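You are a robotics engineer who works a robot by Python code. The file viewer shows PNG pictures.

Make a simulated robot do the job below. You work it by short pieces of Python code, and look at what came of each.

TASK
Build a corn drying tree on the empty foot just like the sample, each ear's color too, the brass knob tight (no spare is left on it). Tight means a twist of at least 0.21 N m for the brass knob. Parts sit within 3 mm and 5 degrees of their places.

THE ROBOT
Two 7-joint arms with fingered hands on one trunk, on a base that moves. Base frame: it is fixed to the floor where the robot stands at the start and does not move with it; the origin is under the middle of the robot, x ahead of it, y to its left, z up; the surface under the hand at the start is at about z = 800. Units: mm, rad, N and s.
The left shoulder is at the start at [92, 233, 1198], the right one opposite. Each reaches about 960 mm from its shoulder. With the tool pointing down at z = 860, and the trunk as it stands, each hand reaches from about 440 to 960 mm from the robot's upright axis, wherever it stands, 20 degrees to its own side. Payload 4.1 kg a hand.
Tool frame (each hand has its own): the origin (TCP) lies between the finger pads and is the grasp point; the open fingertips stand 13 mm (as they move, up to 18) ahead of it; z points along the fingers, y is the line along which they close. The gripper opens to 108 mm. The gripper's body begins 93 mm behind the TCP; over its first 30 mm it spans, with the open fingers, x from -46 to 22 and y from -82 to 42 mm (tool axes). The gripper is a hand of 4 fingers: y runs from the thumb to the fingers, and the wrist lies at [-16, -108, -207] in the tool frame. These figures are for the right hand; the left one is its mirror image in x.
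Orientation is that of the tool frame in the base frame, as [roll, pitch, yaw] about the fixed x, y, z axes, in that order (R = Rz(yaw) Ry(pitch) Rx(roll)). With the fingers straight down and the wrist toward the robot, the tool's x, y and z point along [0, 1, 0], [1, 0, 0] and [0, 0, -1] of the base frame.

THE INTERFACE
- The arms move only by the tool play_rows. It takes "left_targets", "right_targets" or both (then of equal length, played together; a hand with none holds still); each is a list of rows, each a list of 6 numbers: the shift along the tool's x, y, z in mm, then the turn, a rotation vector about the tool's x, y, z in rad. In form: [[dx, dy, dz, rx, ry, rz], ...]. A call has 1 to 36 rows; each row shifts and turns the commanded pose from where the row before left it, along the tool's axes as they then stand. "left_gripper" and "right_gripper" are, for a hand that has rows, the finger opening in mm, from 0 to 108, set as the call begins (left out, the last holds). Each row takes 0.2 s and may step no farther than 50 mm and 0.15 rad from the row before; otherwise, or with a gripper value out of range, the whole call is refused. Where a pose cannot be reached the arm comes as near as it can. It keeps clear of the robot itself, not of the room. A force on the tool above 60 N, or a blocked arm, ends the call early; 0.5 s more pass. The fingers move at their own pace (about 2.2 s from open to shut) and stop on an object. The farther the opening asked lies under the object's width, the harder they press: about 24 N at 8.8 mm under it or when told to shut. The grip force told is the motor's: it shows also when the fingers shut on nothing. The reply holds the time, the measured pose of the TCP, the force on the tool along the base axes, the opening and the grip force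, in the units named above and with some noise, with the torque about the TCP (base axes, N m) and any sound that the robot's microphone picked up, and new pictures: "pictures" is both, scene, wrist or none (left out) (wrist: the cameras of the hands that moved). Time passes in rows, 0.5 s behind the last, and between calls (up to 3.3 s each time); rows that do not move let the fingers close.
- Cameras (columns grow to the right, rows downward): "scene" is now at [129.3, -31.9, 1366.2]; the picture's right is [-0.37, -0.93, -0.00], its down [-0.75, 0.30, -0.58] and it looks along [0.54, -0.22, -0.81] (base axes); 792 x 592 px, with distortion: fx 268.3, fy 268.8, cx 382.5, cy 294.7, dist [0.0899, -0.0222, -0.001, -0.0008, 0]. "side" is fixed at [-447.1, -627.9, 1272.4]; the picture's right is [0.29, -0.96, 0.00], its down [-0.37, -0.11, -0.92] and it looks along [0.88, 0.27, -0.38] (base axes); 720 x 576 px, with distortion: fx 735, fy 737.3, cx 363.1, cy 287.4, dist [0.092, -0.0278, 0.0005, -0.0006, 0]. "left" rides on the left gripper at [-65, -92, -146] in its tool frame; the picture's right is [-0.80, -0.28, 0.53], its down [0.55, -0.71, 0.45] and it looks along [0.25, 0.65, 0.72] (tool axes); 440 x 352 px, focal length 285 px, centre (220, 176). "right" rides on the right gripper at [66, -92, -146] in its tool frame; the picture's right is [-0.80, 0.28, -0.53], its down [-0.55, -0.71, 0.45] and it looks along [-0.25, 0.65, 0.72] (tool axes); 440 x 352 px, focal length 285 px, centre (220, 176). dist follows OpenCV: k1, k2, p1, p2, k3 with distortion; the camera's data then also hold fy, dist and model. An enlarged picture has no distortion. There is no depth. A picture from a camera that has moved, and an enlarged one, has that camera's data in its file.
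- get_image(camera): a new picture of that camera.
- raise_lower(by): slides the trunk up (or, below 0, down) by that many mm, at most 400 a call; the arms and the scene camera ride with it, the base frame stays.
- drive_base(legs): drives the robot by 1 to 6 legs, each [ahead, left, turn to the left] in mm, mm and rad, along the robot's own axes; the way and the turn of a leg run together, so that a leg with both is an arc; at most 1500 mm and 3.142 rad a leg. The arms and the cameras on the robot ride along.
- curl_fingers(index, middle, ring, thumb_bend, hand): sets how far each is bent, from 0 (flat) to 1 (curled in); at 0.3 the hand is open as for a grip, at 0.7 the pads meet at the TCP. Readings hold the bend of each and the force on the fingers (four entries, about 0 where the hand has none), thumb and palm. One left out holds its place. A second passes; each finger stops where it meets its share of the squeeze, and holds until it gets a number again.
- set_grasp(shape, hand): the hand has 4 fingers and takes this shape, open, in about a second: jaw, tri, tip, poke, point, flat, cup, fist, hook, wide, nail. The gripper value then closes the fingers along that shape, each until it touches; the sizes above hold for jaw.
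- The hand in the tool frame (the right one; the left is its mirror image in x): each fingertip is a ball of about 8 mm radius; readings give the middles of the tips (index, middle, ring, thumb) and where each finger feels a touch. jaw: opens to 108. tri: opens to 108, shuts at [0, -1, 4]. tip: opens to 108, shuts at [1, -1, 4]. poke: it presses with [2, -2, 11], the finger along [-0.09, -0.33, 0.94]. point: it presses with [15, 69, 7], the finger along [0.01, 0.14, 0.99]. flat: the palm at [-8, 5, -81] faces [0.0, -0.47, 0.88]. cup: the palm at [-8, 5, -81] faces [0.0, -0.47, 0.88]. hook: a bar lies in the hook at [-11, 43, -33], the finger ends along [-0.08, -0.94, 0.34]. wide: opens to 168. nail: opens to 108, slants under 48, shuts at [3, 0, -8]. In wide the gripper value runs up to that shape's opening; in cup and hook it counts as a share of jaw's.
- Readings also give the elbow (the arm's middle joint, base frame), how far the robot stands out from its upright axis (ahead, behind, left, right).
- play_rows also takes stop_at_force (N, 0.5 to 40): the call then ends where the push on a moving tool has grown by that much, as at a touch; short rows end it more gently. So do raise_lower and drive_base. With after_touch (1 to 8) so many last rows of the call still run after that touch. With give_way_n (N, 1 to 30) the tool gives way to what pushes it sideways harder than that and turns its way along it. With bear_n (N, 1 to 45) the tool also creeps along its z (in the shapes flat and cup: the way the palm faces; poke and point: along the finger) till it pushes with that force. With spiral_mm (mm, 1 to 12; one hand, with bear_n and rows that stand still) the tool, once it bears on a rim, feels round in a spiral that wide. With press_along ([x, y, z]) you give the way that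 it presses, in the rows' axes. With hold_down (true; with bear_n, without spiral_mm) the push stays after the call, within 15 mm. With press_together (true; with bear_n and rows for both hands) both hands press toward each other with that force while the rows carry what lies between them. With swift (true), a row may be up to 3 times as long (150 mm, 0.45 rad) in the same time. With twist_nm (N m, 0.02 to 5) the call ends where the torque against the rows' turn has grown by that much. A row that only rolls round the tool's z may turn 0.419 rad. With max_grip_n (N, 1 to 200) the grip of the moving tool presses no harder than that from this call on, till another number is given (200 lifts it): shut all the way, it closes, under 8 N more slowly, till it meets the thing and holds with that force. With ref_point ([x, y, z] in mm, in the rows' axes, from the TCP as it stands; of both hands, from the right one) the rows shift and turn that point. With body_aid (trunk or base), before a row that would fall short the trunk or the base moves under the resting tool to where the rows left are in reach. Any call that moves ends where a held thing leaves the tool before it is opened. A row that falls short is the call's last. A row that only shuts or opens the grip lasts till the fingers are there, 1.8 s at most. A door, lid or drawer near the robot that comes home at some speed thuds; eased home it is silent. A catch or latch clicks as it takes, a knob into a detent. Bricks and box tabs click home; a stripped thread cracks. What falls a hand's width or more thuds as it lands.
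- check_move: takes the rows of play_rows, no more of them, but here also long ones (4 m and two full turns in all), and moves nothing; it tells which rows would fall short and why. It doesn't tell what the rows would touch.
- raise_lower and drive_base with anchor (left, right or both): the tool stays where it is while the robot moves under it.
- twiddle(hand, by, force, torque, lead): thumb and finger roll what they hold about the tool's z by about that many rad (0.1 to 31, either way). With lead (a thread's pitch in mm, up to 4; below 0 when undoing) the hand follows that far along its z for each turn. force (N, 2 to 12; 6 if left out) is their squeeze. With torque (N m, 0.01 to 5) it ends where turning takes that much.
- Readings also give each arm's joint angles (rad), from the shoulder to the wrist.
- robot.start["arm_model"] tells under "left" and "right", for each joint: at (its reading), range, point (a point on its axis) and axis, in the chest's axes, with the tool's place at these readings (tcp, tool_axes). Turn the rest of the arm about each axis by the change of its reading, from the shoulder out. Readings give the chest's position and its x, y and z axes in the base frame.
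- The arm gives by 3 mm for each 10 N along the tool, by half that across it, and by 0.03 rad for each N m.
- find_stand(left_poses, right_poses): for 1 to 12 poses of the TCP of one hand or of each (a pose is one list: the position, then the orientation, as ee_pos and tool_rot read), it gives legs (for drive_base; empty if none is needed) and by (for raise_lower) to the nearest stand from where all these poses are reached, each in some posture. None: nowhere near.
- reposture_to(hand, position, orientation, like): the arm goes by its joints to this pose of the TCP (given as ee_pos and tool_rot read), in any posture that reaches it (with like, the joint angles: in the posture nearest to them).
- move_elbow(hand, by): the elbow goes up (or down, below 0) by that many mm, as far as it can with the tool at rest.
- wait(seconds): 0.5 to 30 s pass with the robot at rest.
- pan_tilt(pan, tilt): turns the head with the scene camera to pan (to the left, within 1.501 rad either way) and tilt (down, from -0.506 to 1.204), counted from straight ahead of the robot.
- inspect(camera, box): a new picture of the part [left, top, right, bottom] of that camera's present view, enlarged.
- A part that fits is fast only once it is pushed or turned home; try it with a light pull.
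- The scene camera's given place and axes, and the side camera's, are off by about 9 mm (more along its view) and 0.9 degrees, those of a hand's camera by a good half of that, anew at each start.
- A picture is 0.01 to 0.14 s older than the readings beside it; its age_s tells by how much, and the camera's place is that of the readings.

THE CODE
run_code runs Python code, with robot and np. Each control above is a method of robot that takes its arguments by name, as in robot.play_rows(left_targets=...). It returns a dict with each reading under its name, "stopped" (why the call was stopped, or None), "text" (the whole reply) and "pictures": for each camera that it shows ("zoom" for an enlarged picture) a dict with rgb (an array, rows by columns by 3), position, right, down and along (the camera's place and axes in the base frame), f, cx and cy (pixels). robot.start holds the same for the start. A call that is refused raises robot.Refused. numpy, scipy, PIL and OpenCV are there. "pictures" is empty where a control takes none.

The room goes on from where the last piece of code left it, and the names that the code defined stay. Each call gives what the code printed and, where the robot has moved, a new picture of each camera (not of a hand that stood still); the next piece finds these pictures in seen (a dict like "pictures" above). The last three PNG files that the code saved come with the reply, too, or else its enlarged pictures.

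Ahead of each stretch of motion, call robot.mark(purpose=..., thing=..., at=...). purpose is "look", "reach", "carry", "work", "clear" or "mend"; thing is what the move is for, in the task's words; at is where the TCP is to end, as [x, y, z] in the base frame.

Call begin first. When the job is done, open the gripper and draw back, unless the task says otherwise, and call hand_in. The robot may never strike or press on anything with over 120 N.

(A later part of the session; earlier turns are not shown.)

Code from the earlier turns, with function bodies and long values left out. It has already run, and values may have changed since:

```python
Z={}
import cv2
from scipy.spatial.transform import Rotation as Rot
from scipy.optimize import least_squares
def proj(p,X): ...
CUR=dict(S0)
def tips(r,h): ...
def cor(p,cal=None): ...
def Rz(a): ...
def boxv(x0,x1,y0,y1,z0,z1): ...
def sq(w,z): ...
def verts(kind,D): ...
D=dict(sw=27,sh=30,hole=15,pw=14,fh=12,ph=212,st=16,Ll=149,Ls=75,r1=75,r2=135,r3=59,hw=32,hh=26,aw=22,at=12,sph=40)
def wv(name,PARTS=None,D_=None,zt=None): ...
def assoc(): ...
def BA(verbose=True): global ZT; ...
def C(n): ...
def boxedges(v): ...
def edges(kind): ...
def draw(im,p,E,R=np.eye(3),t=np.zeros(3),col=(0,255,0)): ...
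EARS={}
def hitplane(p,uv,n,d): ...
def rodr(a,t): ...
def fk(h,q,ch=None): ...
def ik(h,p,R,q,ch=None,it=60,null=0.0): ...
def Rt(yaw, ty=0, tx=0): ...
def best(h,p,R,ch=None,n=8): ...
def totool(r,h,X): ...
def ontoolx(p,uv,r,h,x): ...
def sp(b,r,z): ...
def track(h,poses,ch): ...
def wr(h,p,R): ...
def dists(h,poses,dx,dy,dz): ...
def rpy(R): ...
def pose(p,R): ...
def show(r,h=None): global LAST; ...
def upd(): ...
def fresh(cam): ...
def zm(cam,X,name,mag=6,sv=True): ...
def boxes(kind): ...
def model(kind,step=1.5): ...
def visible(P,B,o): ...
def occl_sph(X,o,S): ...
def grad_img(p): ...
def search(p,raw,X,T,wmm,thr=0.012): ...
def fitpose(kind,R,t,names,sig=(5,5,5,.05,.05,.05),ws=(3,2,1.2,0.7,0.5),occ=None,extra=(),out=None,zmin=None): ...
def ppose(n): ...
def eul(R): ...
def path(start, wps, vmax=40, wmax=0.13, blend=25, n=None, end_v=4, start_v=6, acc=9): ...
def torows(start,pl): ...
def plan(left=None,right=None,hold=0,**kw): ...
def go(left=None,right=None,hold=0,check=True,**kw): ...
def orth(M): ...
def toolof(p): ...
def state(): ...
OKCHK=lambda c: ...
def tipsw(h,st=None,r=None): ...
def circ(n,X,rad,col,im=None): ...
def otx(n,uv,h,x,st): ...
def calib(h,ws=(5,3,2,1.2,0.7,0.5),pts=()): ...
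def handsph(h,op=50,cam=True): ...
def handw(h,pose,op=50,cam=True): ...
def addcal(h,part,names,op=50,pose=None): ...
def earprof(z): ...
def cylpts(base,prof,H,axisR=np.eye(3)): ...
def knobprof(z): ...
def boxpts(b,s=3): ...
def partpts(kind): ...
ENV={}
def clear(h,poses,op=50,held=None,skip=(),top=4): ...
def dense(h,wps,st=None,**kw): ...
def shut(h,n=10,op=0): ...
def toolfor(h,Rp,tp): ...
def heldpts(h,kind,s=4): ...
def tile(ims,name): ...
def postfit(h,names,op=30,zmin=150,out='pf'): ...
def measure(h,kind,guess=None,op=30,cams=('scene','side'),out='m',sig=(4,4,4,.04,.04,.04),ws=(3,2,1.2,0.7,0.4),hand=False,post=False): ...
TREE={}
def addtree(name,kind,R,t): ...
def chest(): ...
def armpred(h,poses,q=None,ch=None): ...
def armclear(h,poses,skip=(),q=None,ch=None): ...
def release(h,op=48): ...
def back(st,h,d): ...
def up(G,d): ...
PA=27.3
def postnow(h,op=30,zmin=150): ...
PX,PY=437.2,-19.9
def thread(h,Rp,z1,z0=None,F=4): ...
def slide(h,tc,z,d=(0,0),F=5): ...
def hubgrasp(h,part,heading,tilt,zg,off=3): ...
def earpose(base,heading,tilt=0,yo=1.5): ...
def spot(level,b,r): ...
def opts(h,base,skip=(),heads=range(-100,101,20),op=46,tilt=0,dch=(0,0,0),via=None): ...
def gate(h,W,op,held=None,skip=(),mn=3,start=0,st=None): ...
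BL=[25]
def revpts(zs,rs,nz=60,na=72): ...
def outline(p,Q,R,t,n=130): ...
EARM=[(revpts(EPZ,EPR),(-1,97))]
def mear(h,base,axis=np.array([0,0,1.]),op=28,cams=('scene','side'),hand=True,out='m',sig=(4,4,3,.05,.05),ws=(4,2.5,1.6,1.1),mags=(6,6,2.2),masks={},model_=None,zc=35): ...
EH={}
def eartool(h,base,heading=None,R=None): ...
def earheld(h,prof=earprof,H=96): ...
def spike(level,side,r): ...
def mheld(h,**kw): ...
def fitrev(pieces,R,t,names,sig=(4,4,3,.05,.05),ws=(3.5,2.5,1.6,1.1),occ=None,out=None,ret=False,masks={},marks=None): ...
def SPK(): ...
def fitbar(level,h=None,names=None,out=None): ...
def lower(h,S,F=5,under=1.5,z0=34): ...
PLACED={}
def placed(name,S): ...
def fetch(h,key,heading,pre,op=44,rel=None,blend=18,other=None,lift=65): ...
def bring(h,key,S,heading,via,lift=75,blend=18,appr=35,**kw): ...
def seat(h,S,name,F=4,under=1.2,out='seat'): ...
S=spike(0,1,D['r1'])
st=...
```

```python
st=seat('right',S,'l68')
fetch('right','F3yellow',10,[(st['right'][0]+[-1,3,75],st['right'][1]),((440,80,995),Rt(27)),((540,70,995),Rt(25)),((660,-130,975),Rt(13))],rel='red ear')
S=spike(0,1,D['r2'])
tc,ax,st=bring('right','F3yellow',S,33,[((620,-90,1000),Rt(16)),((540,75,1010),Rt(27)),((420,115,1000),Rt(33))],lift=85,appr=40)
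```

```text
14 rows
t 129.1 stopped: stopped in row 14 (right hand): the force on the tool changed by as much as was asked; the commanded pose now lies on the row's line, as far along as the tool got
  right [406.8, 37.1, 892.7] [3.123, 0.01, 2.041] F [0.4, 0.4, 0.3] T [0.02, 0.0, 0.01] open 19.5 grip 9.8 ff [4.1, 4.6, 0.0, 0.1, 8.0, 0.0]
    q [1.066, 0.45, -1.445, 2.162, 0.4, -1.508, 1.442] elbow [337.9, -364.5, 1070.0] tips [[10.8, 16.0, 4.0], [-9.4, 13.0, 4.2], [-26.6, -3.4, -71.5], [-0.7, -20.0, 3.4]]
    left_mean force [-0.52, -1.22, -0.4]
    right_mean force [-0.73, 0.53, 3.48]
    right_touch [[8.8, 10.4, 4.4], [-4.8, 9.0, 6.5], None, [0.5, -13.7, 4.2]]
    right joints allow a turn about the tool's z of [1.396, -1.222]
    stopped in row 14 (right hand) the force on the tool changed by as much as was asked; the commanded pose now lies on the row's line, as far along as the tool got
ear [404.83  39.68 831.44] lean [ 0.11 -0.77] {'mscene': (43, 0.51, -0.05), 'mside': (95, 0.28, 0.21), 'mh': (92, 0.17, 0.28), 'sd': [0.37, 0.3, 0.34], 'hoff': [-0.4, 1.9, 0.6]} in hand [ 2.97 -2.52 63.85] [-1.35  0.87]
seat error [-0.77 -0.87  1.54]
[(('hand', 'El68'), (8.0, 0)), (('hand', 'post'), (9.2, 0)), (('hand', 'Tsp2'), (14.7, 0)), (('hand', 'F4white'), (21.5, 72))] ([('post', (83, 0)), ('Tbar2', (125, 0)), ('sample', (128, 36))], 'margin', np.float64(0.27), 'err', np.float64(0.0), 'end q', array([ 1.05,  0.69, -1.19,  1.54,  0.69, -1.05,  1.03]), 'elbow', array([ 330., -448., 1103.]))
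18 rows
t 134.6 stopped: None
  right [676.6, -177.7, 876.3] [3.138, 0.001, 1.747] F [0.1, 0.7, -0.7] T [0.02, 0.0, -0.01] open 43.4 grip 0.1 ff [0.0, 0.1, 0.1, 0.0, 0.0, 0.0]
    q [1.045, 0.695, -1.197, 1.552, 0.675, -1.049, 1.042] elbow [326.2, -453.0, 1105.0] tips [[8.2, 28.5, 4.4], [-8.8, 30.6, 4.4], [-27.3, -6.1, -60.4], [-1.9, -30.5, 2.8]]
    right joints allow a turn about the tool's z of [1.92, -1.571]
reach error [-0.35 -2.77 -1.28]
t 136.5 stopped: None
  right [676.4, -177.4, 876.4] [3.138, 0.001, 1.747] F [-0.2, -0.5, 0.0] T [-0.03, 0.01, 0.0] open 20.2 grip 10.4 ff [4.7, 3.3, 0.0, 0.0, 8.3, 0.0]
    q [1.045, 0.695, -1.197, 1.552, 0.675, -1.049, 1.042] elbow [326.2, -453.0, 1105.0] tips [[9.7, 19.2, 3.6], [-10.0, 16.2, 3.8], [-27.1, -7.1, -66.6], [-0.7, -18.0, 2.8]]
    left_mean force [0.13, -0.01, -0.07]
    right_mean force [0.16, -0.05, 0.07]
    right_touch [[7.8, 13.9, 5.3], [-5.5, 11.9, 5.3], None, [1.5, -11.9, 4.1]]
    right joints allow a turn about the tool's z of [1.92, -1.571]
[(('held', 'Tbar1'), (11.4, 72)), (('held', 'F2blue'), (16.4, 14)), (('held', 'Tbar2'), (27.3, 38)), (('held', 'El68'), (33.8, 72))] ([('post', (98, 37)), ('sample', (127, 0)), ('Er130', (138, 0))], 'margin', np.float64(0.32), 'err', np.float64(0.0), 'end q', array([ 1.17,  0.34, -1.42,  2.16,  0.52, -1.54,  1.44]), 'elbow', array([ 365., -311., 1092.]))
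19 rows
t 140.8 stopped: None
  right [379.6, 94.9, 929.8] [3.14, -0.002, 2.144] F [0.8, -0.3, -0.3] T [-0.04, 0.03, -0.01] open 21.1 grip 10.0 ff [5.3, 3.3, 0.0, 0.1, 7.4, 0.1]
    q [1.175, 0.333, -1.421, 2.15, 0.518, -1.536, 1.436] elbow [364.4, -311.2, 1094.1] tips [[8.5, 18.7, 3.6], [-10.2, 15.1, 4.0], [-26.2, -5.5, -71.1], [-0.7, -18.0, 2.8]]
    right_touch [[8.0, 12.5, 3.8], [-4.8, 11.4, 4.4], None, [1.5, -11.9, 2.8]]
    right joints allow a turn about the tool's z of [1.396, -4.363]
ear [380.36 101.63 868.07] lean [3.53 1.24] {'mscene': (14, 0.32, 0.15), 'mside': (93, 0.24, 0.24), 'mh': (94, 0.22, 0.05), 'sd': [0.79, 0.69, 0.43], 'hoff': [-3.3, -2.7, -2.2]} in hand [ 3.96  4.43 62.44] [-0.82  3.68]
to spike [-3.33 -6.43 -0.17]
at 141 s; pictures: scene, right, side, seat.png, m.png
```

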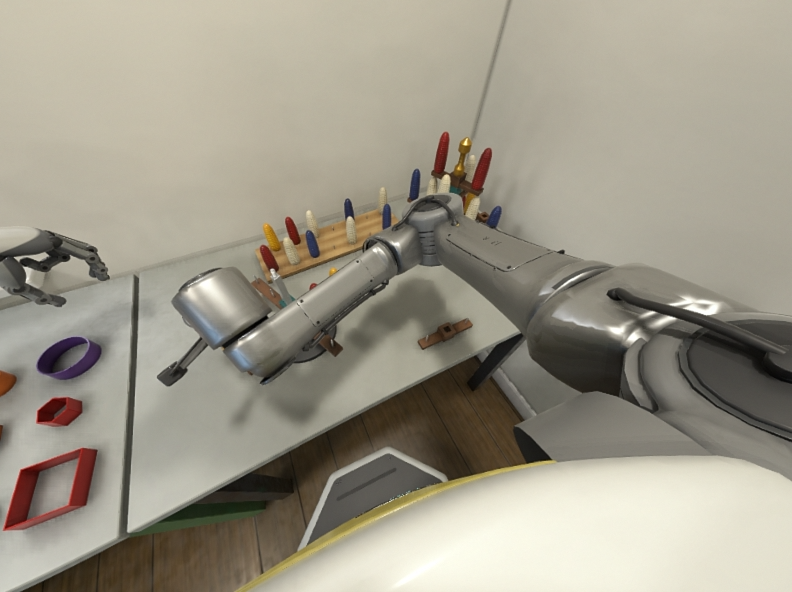

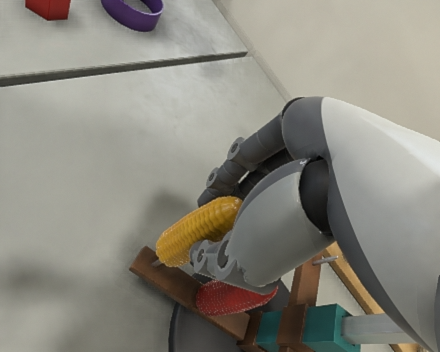

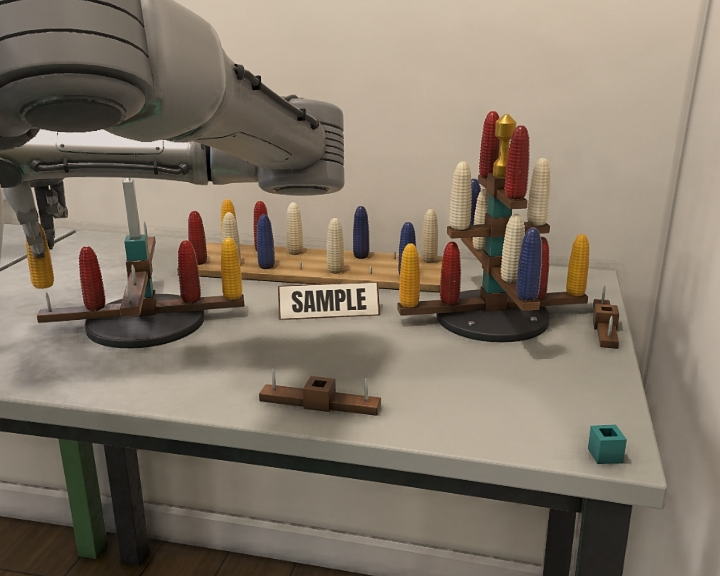

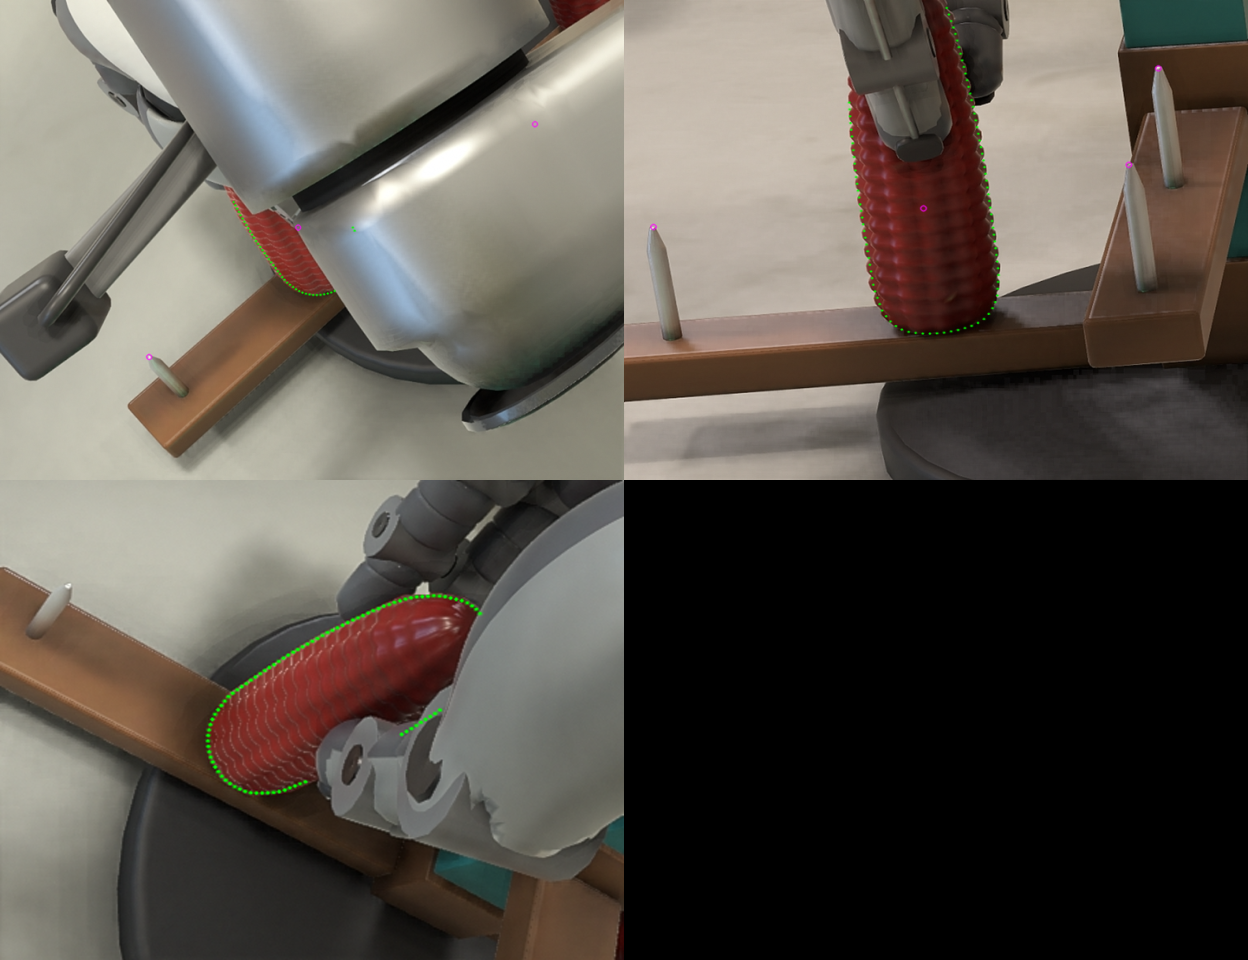

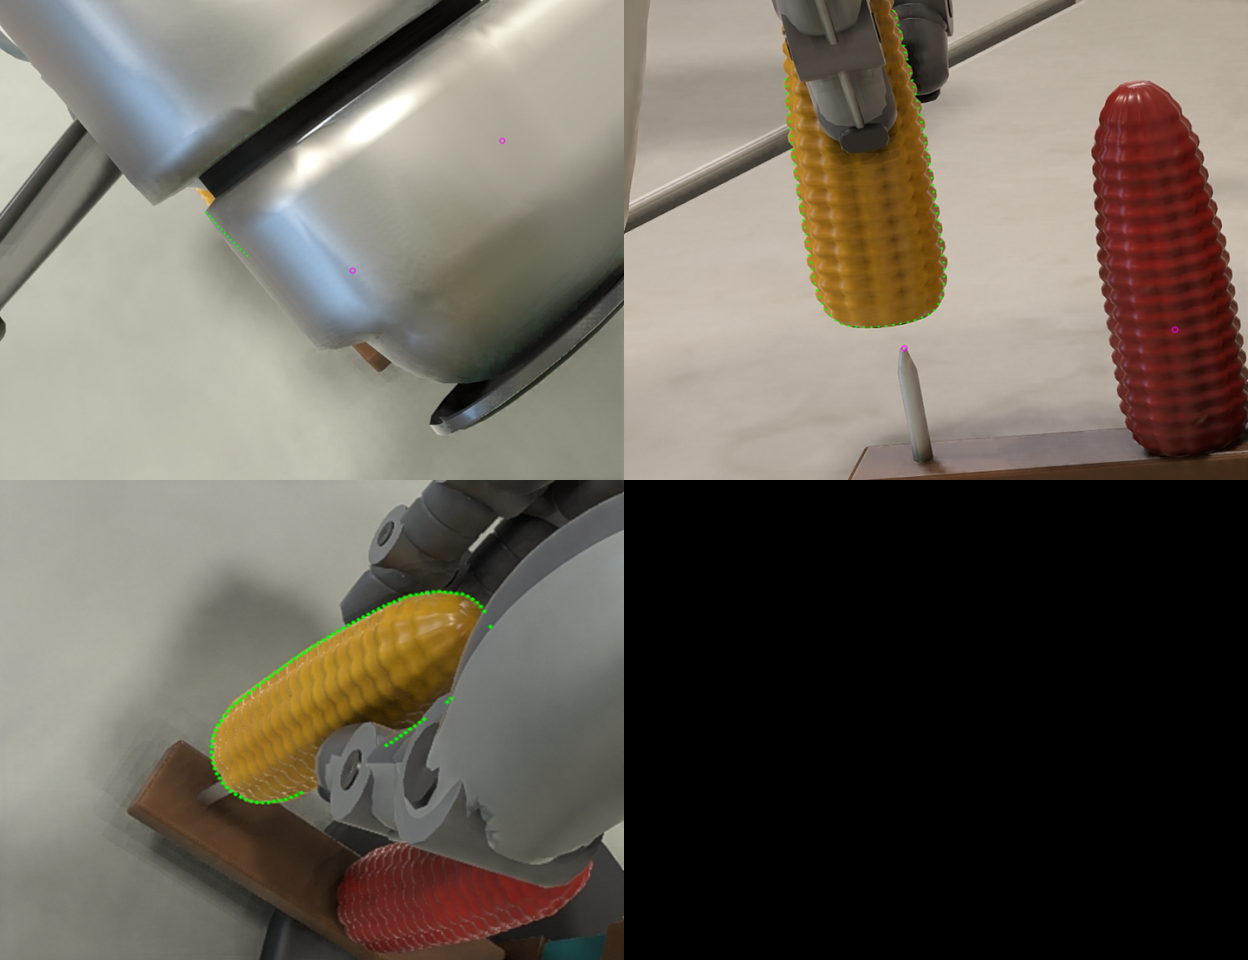

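```python
import inspect as _i
def fitrev(pieces,R,t,names,sig=(4,4,3,.05,.05),ws=(3.5,2.5,1.6,1.1),occ=None,out=None,masks={},h0=np.zeros(3),hs=2.5):
    N=len(names);x=np.zeros(8+N);sig=np.r_[sig,[0.2]*N,[hs]*3]
    def ps(x,n=None): return Rot.from_rotvec([x[3],x[4],0]).as_matrix()@R,t+x[:3]+(x[-3:]+h0 if n and Z[n]['cam'] in('left','right') else 0)
    for w in ws:
        M=[]
        for n in names:
            Rc,tc=ps(x,n);p=C(n);PP=[];TT=[]
            for Q,(z0,z1) in pieces:
                P,T=outline(p,Q,Rc,tc);k=(P[:,2]>=z0)&(P[:,2]<=z1);PP.append(P[k]);TT.append(T[k])
            P=np.concatenate(PP);T=np.concatenate(TT);X=P@Rc.T+tc
            oc=occ if occ is None else occ[np.linalg.norm(occ[:,:3]-p['position'],axis=1)>occ[:,3]+8]
            v=occl_sph(X,p['position'],oc)
            if n in masks:v&=masks[n](proj(p,X))
            if v.sum()<3:M.append((p,P[:0],np.zeros((0,2)),np.zeros((0,2)),1,n));continue
            m,nn,ok,pm=search(p,Z[n],X[v],T[v],w,0.015);M.append((p,P[v][ok],m[ok],nn[ok],pm,n))
        def res(x):
            o=[]
            for i,(p,Q,m,nn,pm,n) in enumerate(M):
                Rc,tc=ps(x,n);o.append((((proj(p,Q@Rc.T+tc)-m)*nn).sum(1)/pm-x[5+i]) if len(Q) else np.zeros(0))
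            return o
        sc=max(0.4,w/3)
        def f(x):
            r=np.concatenate(res(x))/sc;return np.r_[np.sign(r)*np.sqrt(np.log1p(r*r))*0.7,x/sig]
        s=least_squares(f,x,x_scale=sig);x=s.x
    sd=np.sqrt(np.diag(np.linalg.inv(s.jac.T@s.jac)))
    info={M[i][5]:(len(r),round(float(np.median(np.abs(r))),2),round(float(x[5+i]),2)) for i,r in enumerate(res(x)) if len(r)};info['sd']=sd[:3].round(2).tolist();info['hoff']=(x[-3:]+h0).round(1).tolist()
    if out:
        ims=[]
        for p,Q,m,nn,pm,n in M:
            im=Z[n]['rgb'].copy();Rc,tc=ps(x,n);hc=Z[n]['cam'] in('left','right')
            if len(Q):
              for u,v in proj(p,Q@Rc.T+tc):cv2.circle(im,(int(u*16),int(v*16)),12,(0,255,0),-1,cv2.LINE_AA,4)
            o=(x[-3:]+h0) if hc else 0
            for u,v in proj(p,np.r_[SPK(),SPK()-[0,0,30.7]]+o):
                if abs(u)<3000 and abs(v)<3000:cv2.circle(im,(int(u*16),int(v*16)),30 if hc else 50,(255,0,255),1,cv2.LINE_AA,4)
            ims.append(im)
        tile(ims,out)
    Rc,tc=ps(x);return Rc,tc,info
def earsph(base,axis=np.array([0,0,1.])): return np.array([[*(base+axis*z),earprof(z)+1.5] for z in range(8,96,5)])
def handoff(h,level,X,earb=None,out='ho'):
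    st=state();zm(h,X,'hb',2.2,False);Z['hw']=CUR[h];kind,R,t=TREE['bar%d'%(level+1)]
    occ=np.concatenate([handw(h,st[h],26,False)+[0,0,0,2]]+[earsph(b) for b in PLACED.values()]+([earsph(*earb)] if earb else[]))
    Rc,tc,info=fitpose(kind,R,t,['hb','hw'],sig=(2,2,2,1e-4,1e-4,1e-4),ws=(3.5,2.2,1.2,0.7),occ=occ,out=out);print('hand cam offset',tc-t,info);return tc-t
def mear(h,base,axis=np.array([0,0,1.]),op=28,cams=('scene','side'),hand=True,out='m',sig=(4,4,3,.05,.05),ws=(4,2.5,1.6,1.1),mags=(6,6,2.2),masks={},model_=None,zc=35,level=None):
    st=state();names=[];axis=axis/np.linalg.norm(axis);R=Rot.from_rotvec(np.cross([0,0,1],axis)).as_matrix();c=base+axis*zc
    for cam,mg in zip(('scene','side'),mags):
        if cam in cams:fresh(cam);zm(cam,c,'m'+cam,mg,False);names.append('m'+cam)
    if hand:zm(h,c+axis*10,'mh',mags[2],False);names.append('mh')
    kw={} if level is None else dict(h0=handoff(h,level,base-[0,0,30],(base,axis)),hs=0.3)
    Rc,tc,info=fitrev(model_ or EARM,R,np.array(base,float),names,sig=sig,ws=ws,occ=handw(h,st[h],op)+[0,0,0,1.0],out=out,masks=masks,**kw)
    p,Rh=st[h];EH[h]=(Rh.T@(tc-p),Rh.T@Rc[:,2]);print('ear',tc,'lean',np.degrees(Rc[:2,2]),info,'in hand',EH[h][0],np.degrees(EH[h][1][:2]));return tc,Rc[:,2],st
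EH['right']=(np.array([3.,0.5,62.5]),np.array([0,0,-1.]))
tc,ax,st=mheld('right',zc=20,mags=(8,7,2.2),cams=('side',),level=0);print(S+[0,0,38]-tc)
```

```text
hand cam offset [-0.5   0.51 -2.23] {'hb': (129, 0.33), 'hw': (200, 0.41)}
ear [376.92  98.35 869.86] lean [3.02 0.98] {'mside': (93, 0.24, 0.18), 'mh': (92, 0.17, 0.13), 'sd': [0.33, 0.29, 0.25], 'hoff': [-0.5, 0.5, -2.3]} in hand [ 3.07 -0.24 60.65] [-0.77  3.11]
[ 0.1  -3.15 -1.96]
at 141 s; pictures: ho.png, m.png
```

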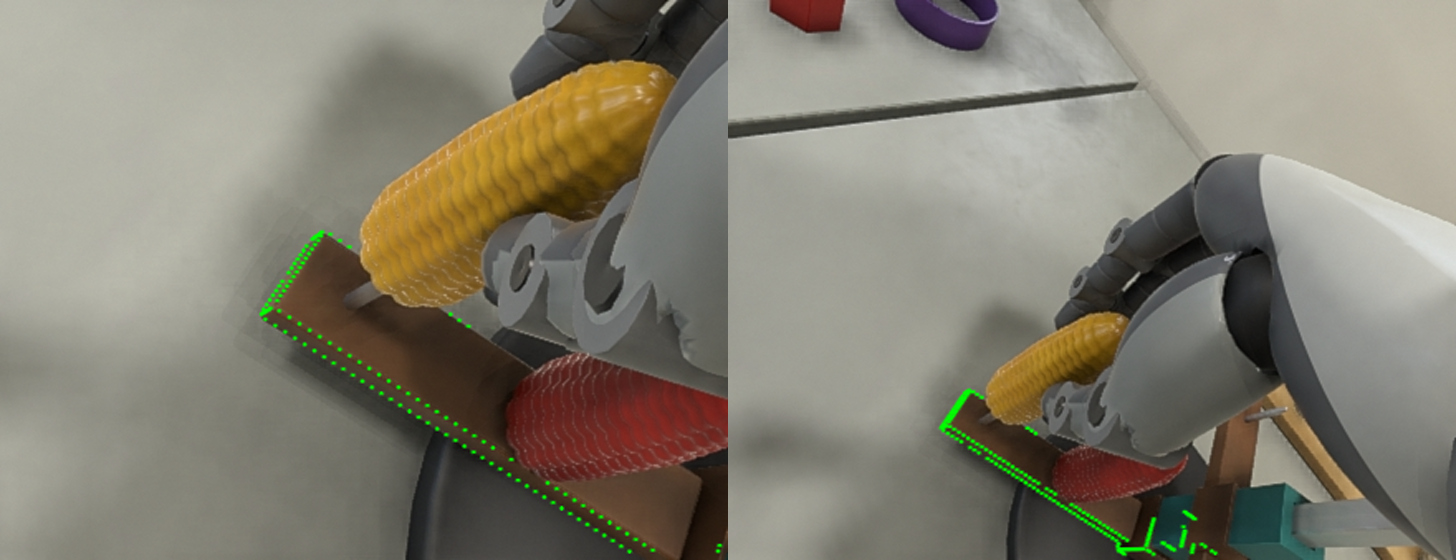

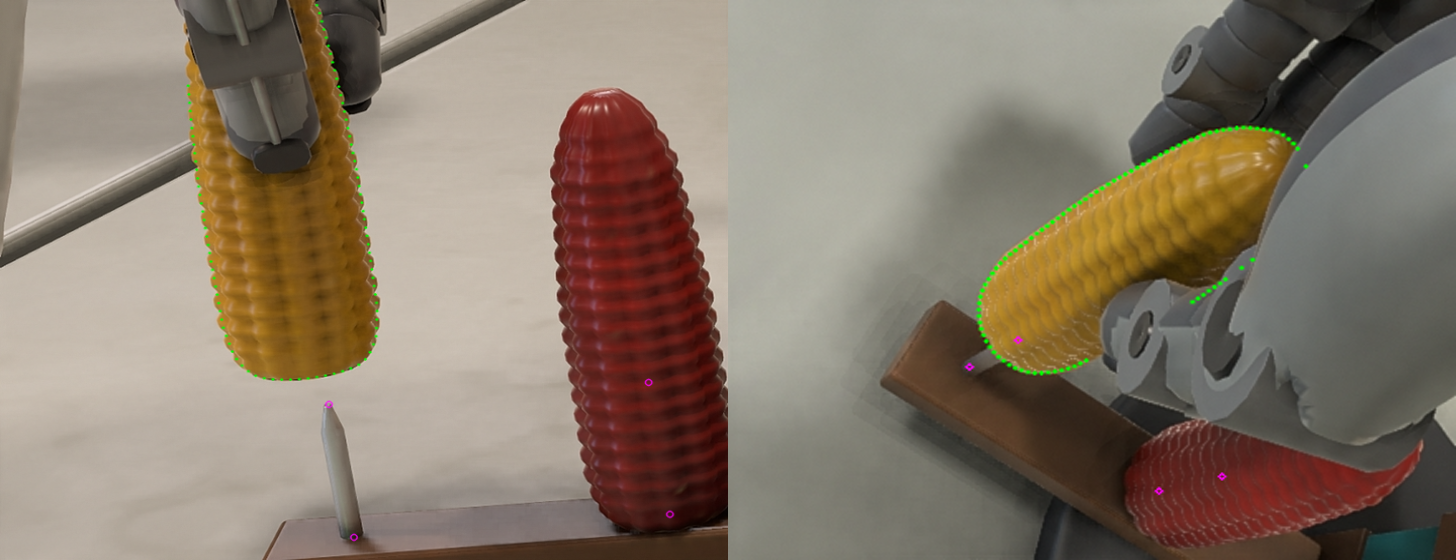

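```python
def seat(h,S,name,F=4,under=1.2,out='seat',**kw):
    r=lower(h,S,F,under)
    tc,ax,st=mheld(h,zc=20,mags=(8,7,2.2),out=out,**kw);e=tc-S;print('seat error',e)
    assert abs(e[2])<2.5 and np.hypot(*e[:2])<3 and np.hypot(*ax[:2])<0.07,'not seated'
    placed(name,S);return st
st=seat('right',S,'l130',cams=('side',),level=0)
for tl in(22,25,30):
  G=hubgrasp('right','S1',3.7,tl,21.5)
  W=[up(st['right'],75),((440,100,1000),Rt(30)),((540,50,1000),Rt(25)),((540,-120,990),Rt(15,12)),((360,-340,930),Rt(6,tl)),up(G,55),G]
  dd=dense('right',W);print(tl,clear('right',dd,48),armclear('right',dd[::2]))
```

```text
14 rows
t 144.1 stopped: None
  right [376.2, 91.6, 890.4] [3.083, 0.011, 2.143] F [0.0, -1.3, 2.8] T [-0.02, -0.01, -0.01] open 21.2 grip 9.9 ff [5.4, 3.1, 0.0, 0.0, 7.4, 0.0]
    q [1.094, 0.332, -1.51, 2.122, 0.346, -1.492, 1.452] elbow [345.6, -317.4, 1064.5] tips [[8.5, 18.7, 3.6], [-10.2, 15.1, 4.0], [-26.2, -5.5, -71.1], [-0.6, -17.8, 3.3]]
    left_mean force [0.11, 0.21, 0.12]
    right_mean force [0.02, 0.3, 1.84]
    right_touch [[8.3, 13.1, 4.2], [-4.6, 11.1, 4.1], None, [0.8, -12.3, 2.8]]
    right joints allow a turn about the tool's z of [0.698, -1.222]
hand cam offset [ 0.27  0.75 -1.42] {'hb': (95, 0.43), 'hw': (174, 0.36)}
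ear [376.68  95.27 829.76] lean [0.04 0.4 ] {'mside': (91, 0.2, 0.19), 'mh': (93, 0.16, 0.09), 'sd': [0.35, 0.31, 0.29], 'hoff': [0.1, 0.9, -1.5]} in hand [ 2.63 -1.31 61.46] [-0.25  3.55]
seat error [-0.34  0.06 -0.14]
22 [(('hand', 'S1'), (3.2, 105)), (('hand', 'table'), (4.1, 105)), (('hand', 'El130'), (9.5, 0)), (('hand', 'El68'), (22.2, 0))] ([('post', (92, 0)), ('rwall', (106, 44)), ('Tbar2', (113, 0))], 'margin', np.float64(0.02), 'err', np.float64(0.0), 'end q', array([-0.26,  1.43, -0.68,  2.39,  0.07, -0.51,  1.53]), 'elbow', array([ -39., -663., 1151.]))
25 [(('hand', 'S1'), (0.8, 105)), (('hand', 'table'), (3.7, 105)), (('hand', 'El130'), (9.5, 0)), (('hand', 'El68'), (22.2, 0))] ([('post', (92, 0)), ('rwall', (106, 44)), ('Tbar2', (113, 0))], 'margin', np.float64(0.03), 'err', np.float64(0.0), 'end q', array([-0.3 ,  1.42, -0.63,  2.37,  0.12, -0.44,  1.5 ]), 'elbow', array([ -47., -662., 1148.]))
30 [(('hand', 'S1'), (-2.7, 105)), (('hand', 'table'), (3.2, 105)), (('hand', 'El130'), (9.5, 0)), (('hand', 'El68'), (22.2, 0))] ([('post', (92, 0)), ('rwall', (106, 43)), ('Tbar2', (113, 0))], 'margin', np.float64(0.06), 'err', np.float64(0.0), 'end q', array([-0.35,  1.4 , -0.57,  2.34,  0.22, -0.34,  1.44]), 'elbow', array([ -57., -660., 1144.]))
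at 144 s; pictures: scene, right, side, ho.png, seat.png
```

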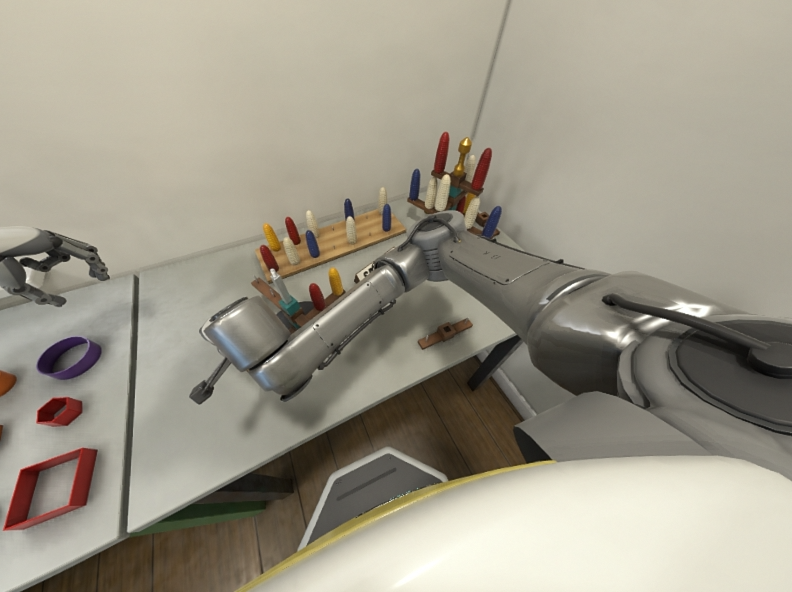

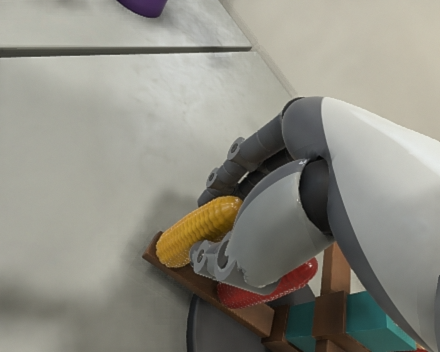

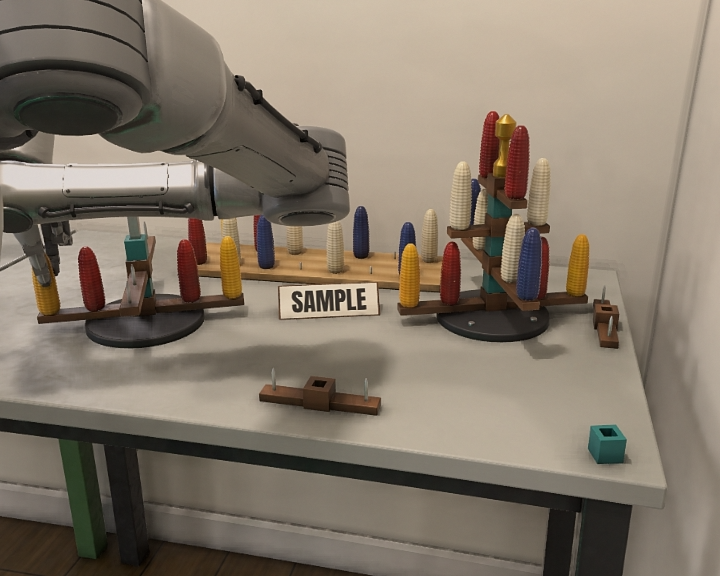

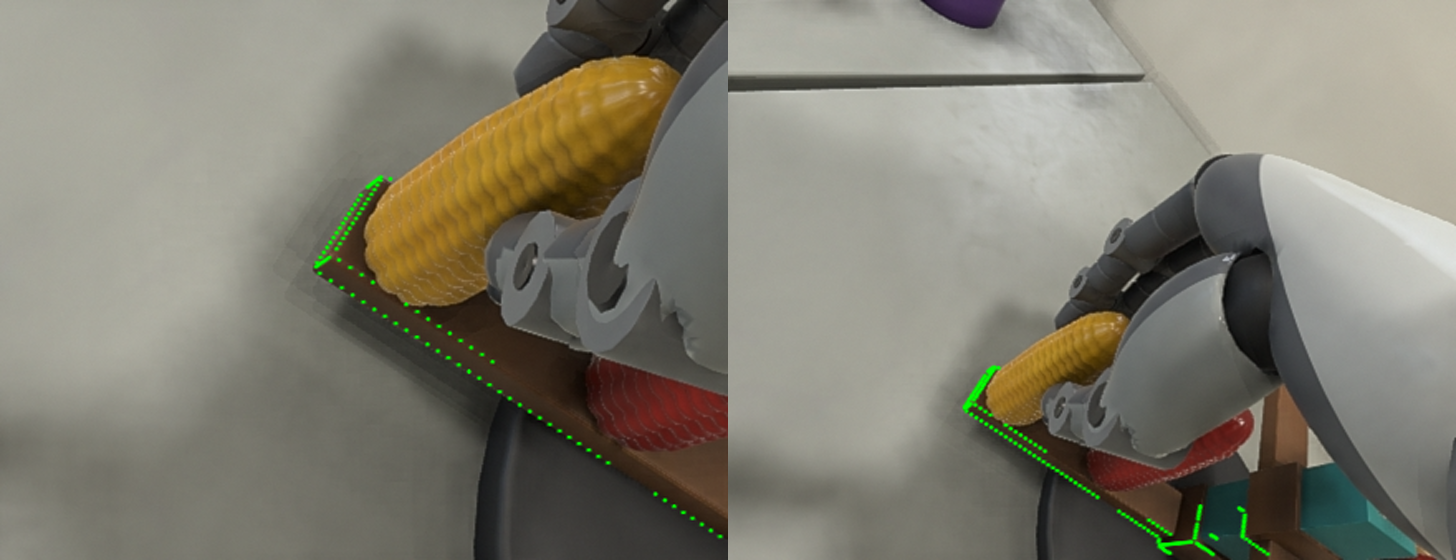

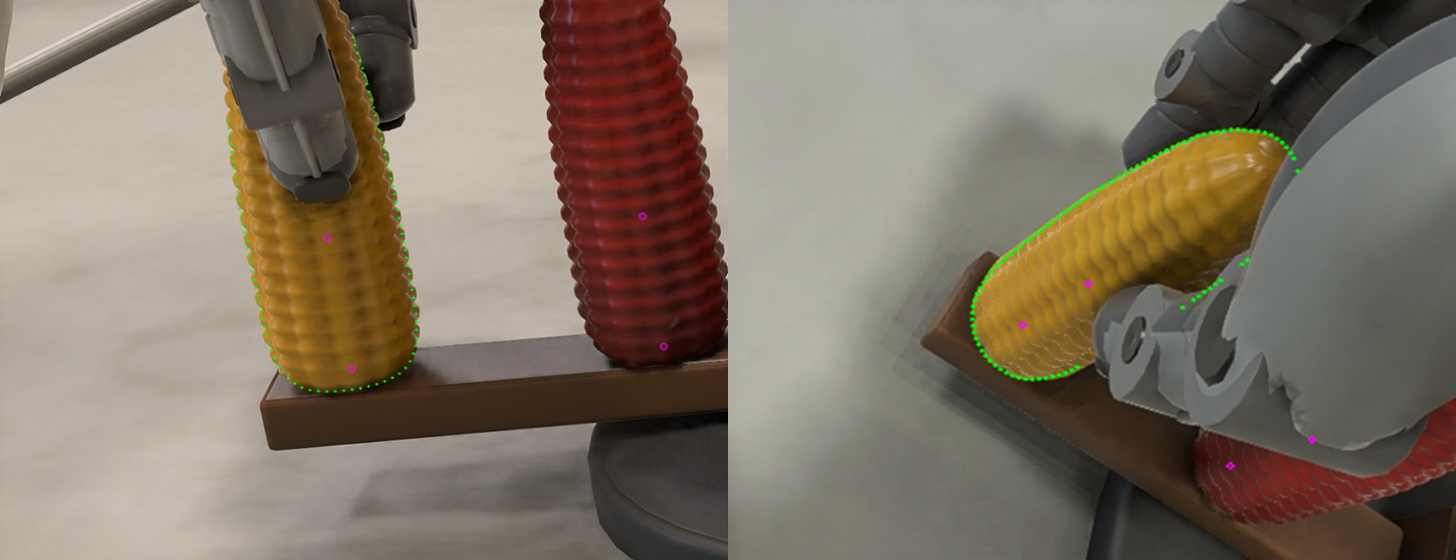

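```python
for tl in(16,19):
  G=hubgrasp('right','S1',3.7,tl,22)
  W=[up(st['right'],75),((440,100,1000),Rt(30)),((540,50,1000),Rt(25)),((540,-130,985),Rt(18,10)),((420,-330,900),Rt(8,tl)),(G[0]+[20,-6,48],G[1]),up(G,22),G]
  dd=dense('right',W,blend=14);print(tl,clear('right',dd,48),armclear('right',dd[::2]))
  print(clear('right',[(np.array([PX,PY,956.])-3*np.array([np.cos(np.radians(117.3)),np.sin(np.radians(117.3)),0]),Rt(27.3,tl))],30))
  print(robot.check_move(**plan(right=W,blend=14))['text'][:300])
```

```text
16 [(('hand', 'table'), (5.4, 106)), (('hand', 'S1'), (6.8, 106)), (('hand', 'El130'), (9.5, 0)), (('hand', 'El68'), (22.1, 0))] ([('post', (92, 0)), ('rwall', (108, 48)), ('Tbar2', (113, 0))], 'margin', np.float64(0.03), 'err', np.float64(0.0), 'end q', array([-0.19,  1.42, -0.77,  2.42,  0.02, -0.65,  1.52]), 'elbow', array([ -27., -662., 1142.]))
[(('hand', 'post'), (6.9, 0)), (('hand', 'Tsp2'), (8.4, 0)), (('hand', 'Tbar2'), (36.3, 0)), (('hand', 'Er68'), (52.3, 0))]
every row is in reach
right fingertips at the last pose, as now bent (base frame): [[306.0, -344.0, 820.0], [305.0, -362.0, 815.0], [287.0, -400.0, 883.0], [271.0, -356.0, 818.0]]
19 [(('hand', 'table'), (5.0, 106)), (('hand', 'S1'), (6.1, 106)), (('hand', 'El130'), (9.5, 0)), (('hand', 'El68'), (22.1, 0))] ([('post', (92, 0)), ('rwall', (108, 47)), ('Tbar2', (113, 0))], 'margin', np.float64(0.06), 'err', np.float64(0.0), 'end q', array([-0.24,  1.41, -0.71,  2.4 ,  0.06, -0.58,  1.5 ]), 'elbow', array([ -36., -661., 1140.]))
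[(('hand', 'post'), (6.9, 0)), (('hand', 'Tsp2'), (8.0, 0)), (('hand', 'Tbar2'), (35.9, 0)), (('hand', 'Er68'), (52.4, 0))]
every row is in reach
right fingertips at the last pose, as now bent (base frame): [[306.0, -343.0, 820.0], [304.0, -361.0, 814.0], [287.0, -403.0, 880.0], [271.0, -355.0, 818.0]]
at 144 s; pictures: scene, side
```

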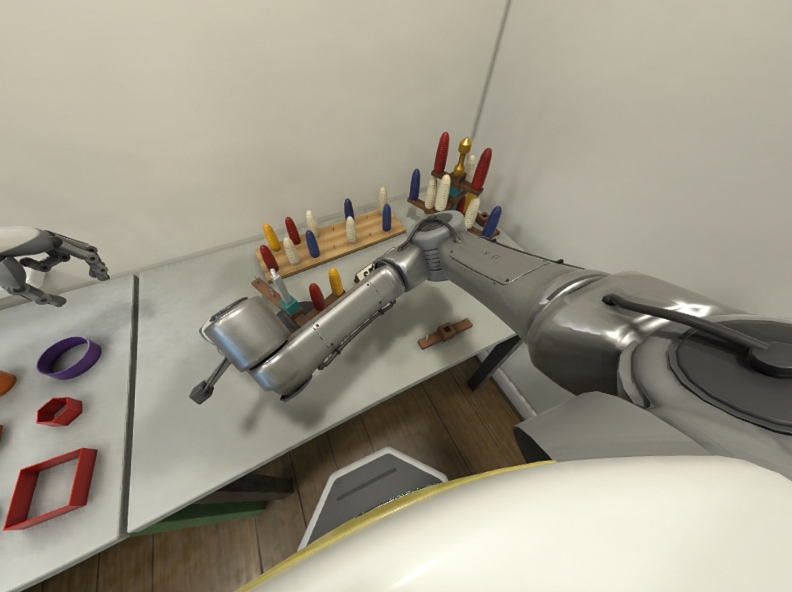

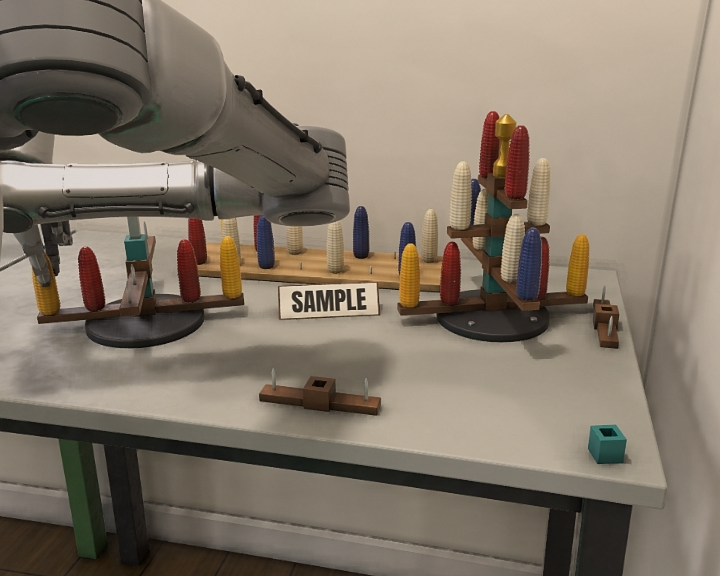

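```python
BL[0]=14;gate('right',W,48)
robot.mark(purpose='clear',thing='yellow ear',at=W[0][0].tolist())
release('right',48)
robot.mark(purpose='reach',thing='short crossbar',at=G[0].tolist())
r=go(right=W,blend=14)
print(state()['right'][0]-G[0])
```

```text
[(('hand', 'table'), (5.0, 106)), (('hand', 'S1'), (6.1, 106)), (('hand', 'El130'), (9.5, 0)), (('hand', 'El68'), (22.1, 0))] ([('post', (92, 0)), ('rwall', (108, 47)), ('Tbar2', (113, 0))], 'margin', np.float64(0.06), 'err', np.float64(0.0), 'end q', array([-0.24,  1.41, -0.71,  2.4 ,  0.06, -0.58,  1.5 ]), 'elbow', array([ -36., -661., 1140.]))
25 rows
t 151.8 stopped: None
  right [289.5, -352.1, 821.9] [3.137, -0.331, 1.639] F [-0.3, 0.3, -0.7] T [-0.03, 0.01, -0.03] open 48.6 grip 0.1 ff [0.0, 0.0, 0.0, 0.1, 0.0, 0.1]
    q [-0.213, 1.412, -0.744, 2.396, 0.019, -0.586, 1.534] elbow [-36.4, -662.6, 1142.7] tips [[8.7, 30.1, 3.8], [-10.4, 31.9, 4.0], [-27.0, -7.7, -60.2], [-2.6, -31.6, 3.3]]
    right joints allow a turn about the tool's z of [0.524, -6.283]
[-2.52  0.39  0.29]
at 152 s; pictures: scene, right, side
```

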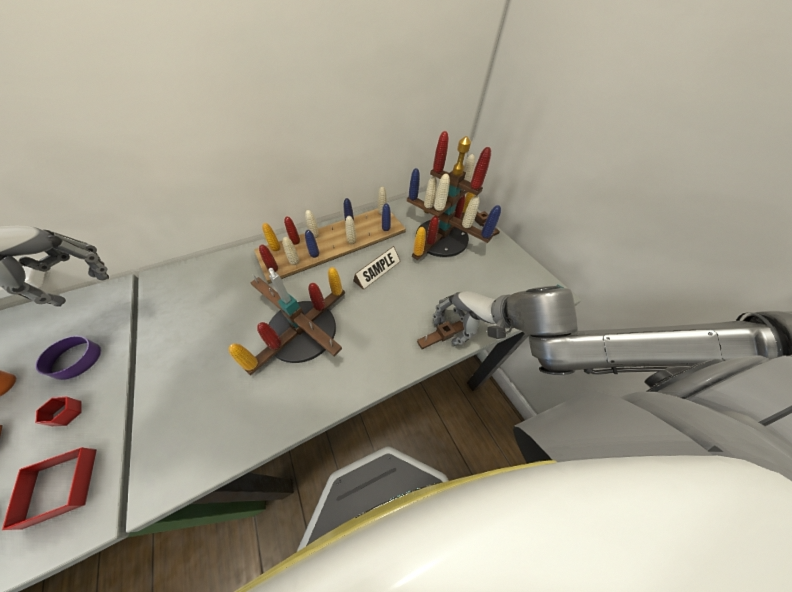

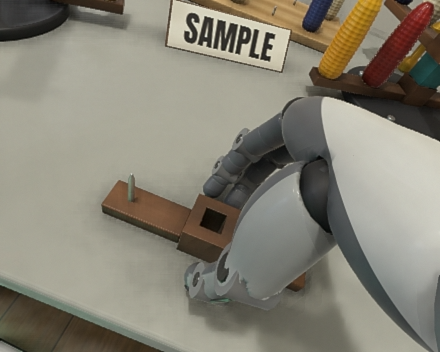

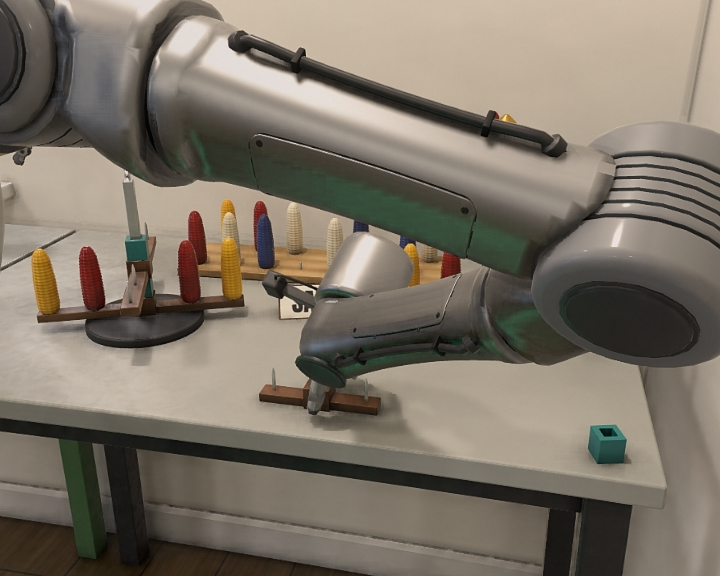

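```python
r=shut('right',12)
Rc,tc,st=measure('right','s',ppose('S1'),hand=True,out=None)
del ENV['S1']
Rp=Rz(np.radians(PA+90));H1=toolfor('right',Rp,[PX,PY,1043])
W=[(st['right'][0]+[4,0,25],st['right'][1]),((430,-320,930),Rt(10,19)),((480,-200,1050),Rt(20,19)),(H1[0]+[10,-30,20],H1[1]),H1]
BL[0]=18;gate('right',W,30,heldpts('right','s'),start=2)
robot.mark(purpose='carry',thing='short crossbar',at=H1[0].tolist())
r=go(right=W,blend=18)
Rc,tc,st=measure('right','s',post=True)
tp=postnow('right')
```

```text
t 153.3 stopped: None
  right [289.6, -354.7, 822.1] [3.139, -0.329, 1.63] F [-0.5, -0.3, 0.5] T [0.03, -0.04, 0.04] open 27.3 grip 11.5 ff [5.5, 2.9, 0.1, 0.1, 8.4, 0.1]
    q [-0.216, 1.41, -0.738, 2.396, 0.019, -0.592, 1.541] elbow [-36.4, -662.6, 1142.7] tips [[11.3, 19.4, 4.9], [-9.8, 20.7, 3.7], [-27.7, -7.3, -62.2], [-0.4, -22.9, 3.1]]
    left_mean force [0.29, 0.19, 0.17]
    right_mean force [0.1, -0.23, 0.03]
    right_touch [[9.0, 14.1, 5.3], [-10.4, 15.1, 4.0], None, [-1.0, -17.0, 2.3]]
    right joints allow a turn about the tool's z of [0.524, -6.283]
part [ 288.04 -350.17  800.74] [ 0.   -0.05 95.09] {'mscene': (284, 0.08), 'mside': (249, 0.12), 'mh': (152, 0.19)} in hand [-3.42 -1.26 20.76]
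[(('held', 'post'), (7.5, 66)), (('hand', 'post'), (19.6, 66)), (('held', 'table'), (23.1, 0)), (('hand', 'table'), (27.7, 0))] ([('rwall', (107, 5)), ('table', (161, 0)), ('sample', (169, 34))], 'margin', np.float64(0.06), 'err', np.float64(0.0), 'end q', array([ 1.19,  0.81, -1.07,  2.33,  0.94, -1.25,  1.42]), 'elbow', array([ 336., -474., 1174.]))
18 rows
t 158.2 stopped: None
  right [440.0, -23.5, 1064.4] [-3.14, -0.33, 2.02] F [-0.3, -0.7, -0.2] T [0.0, 0.02, 0.0] open 25.6 grip 11.8 ff [6.7, 4.6, 0.0, 0.0, 11.3, 0.0]
    q [1.176, 0.806, -1.056, 2.334, 0.93, -1.265, 1.415] elbow [332.2, -475.1, 1170.1] tips [[10.1, 19.0, 4.4], [-9.5, 20.7, 3.7], [-27.0, -3.8, -71.7], [-0.4, -22.9, 3.1]]
    right_touch [[9.2, 13.1, 5.1], [-9.7, 15.2, 3.9], None, [-0.9, -18.1, 3.6]]
    right joints allow a turn about the tool's z of [1.745, -4.189]
part [ 439.49  -20.97 1042.55] [ -0.7    0.16 118.18] {'mscene': (291, 0.15), 'mside': (270, 0.16)} in hand [-4.56  0.08 20.45]
post [436.76 -20.07 801.19] {'mscene': (85, 0.17), 'mside': (84, 0.09)}
at 158 s; pictures: scene, right, side, m.png, pf.png
```

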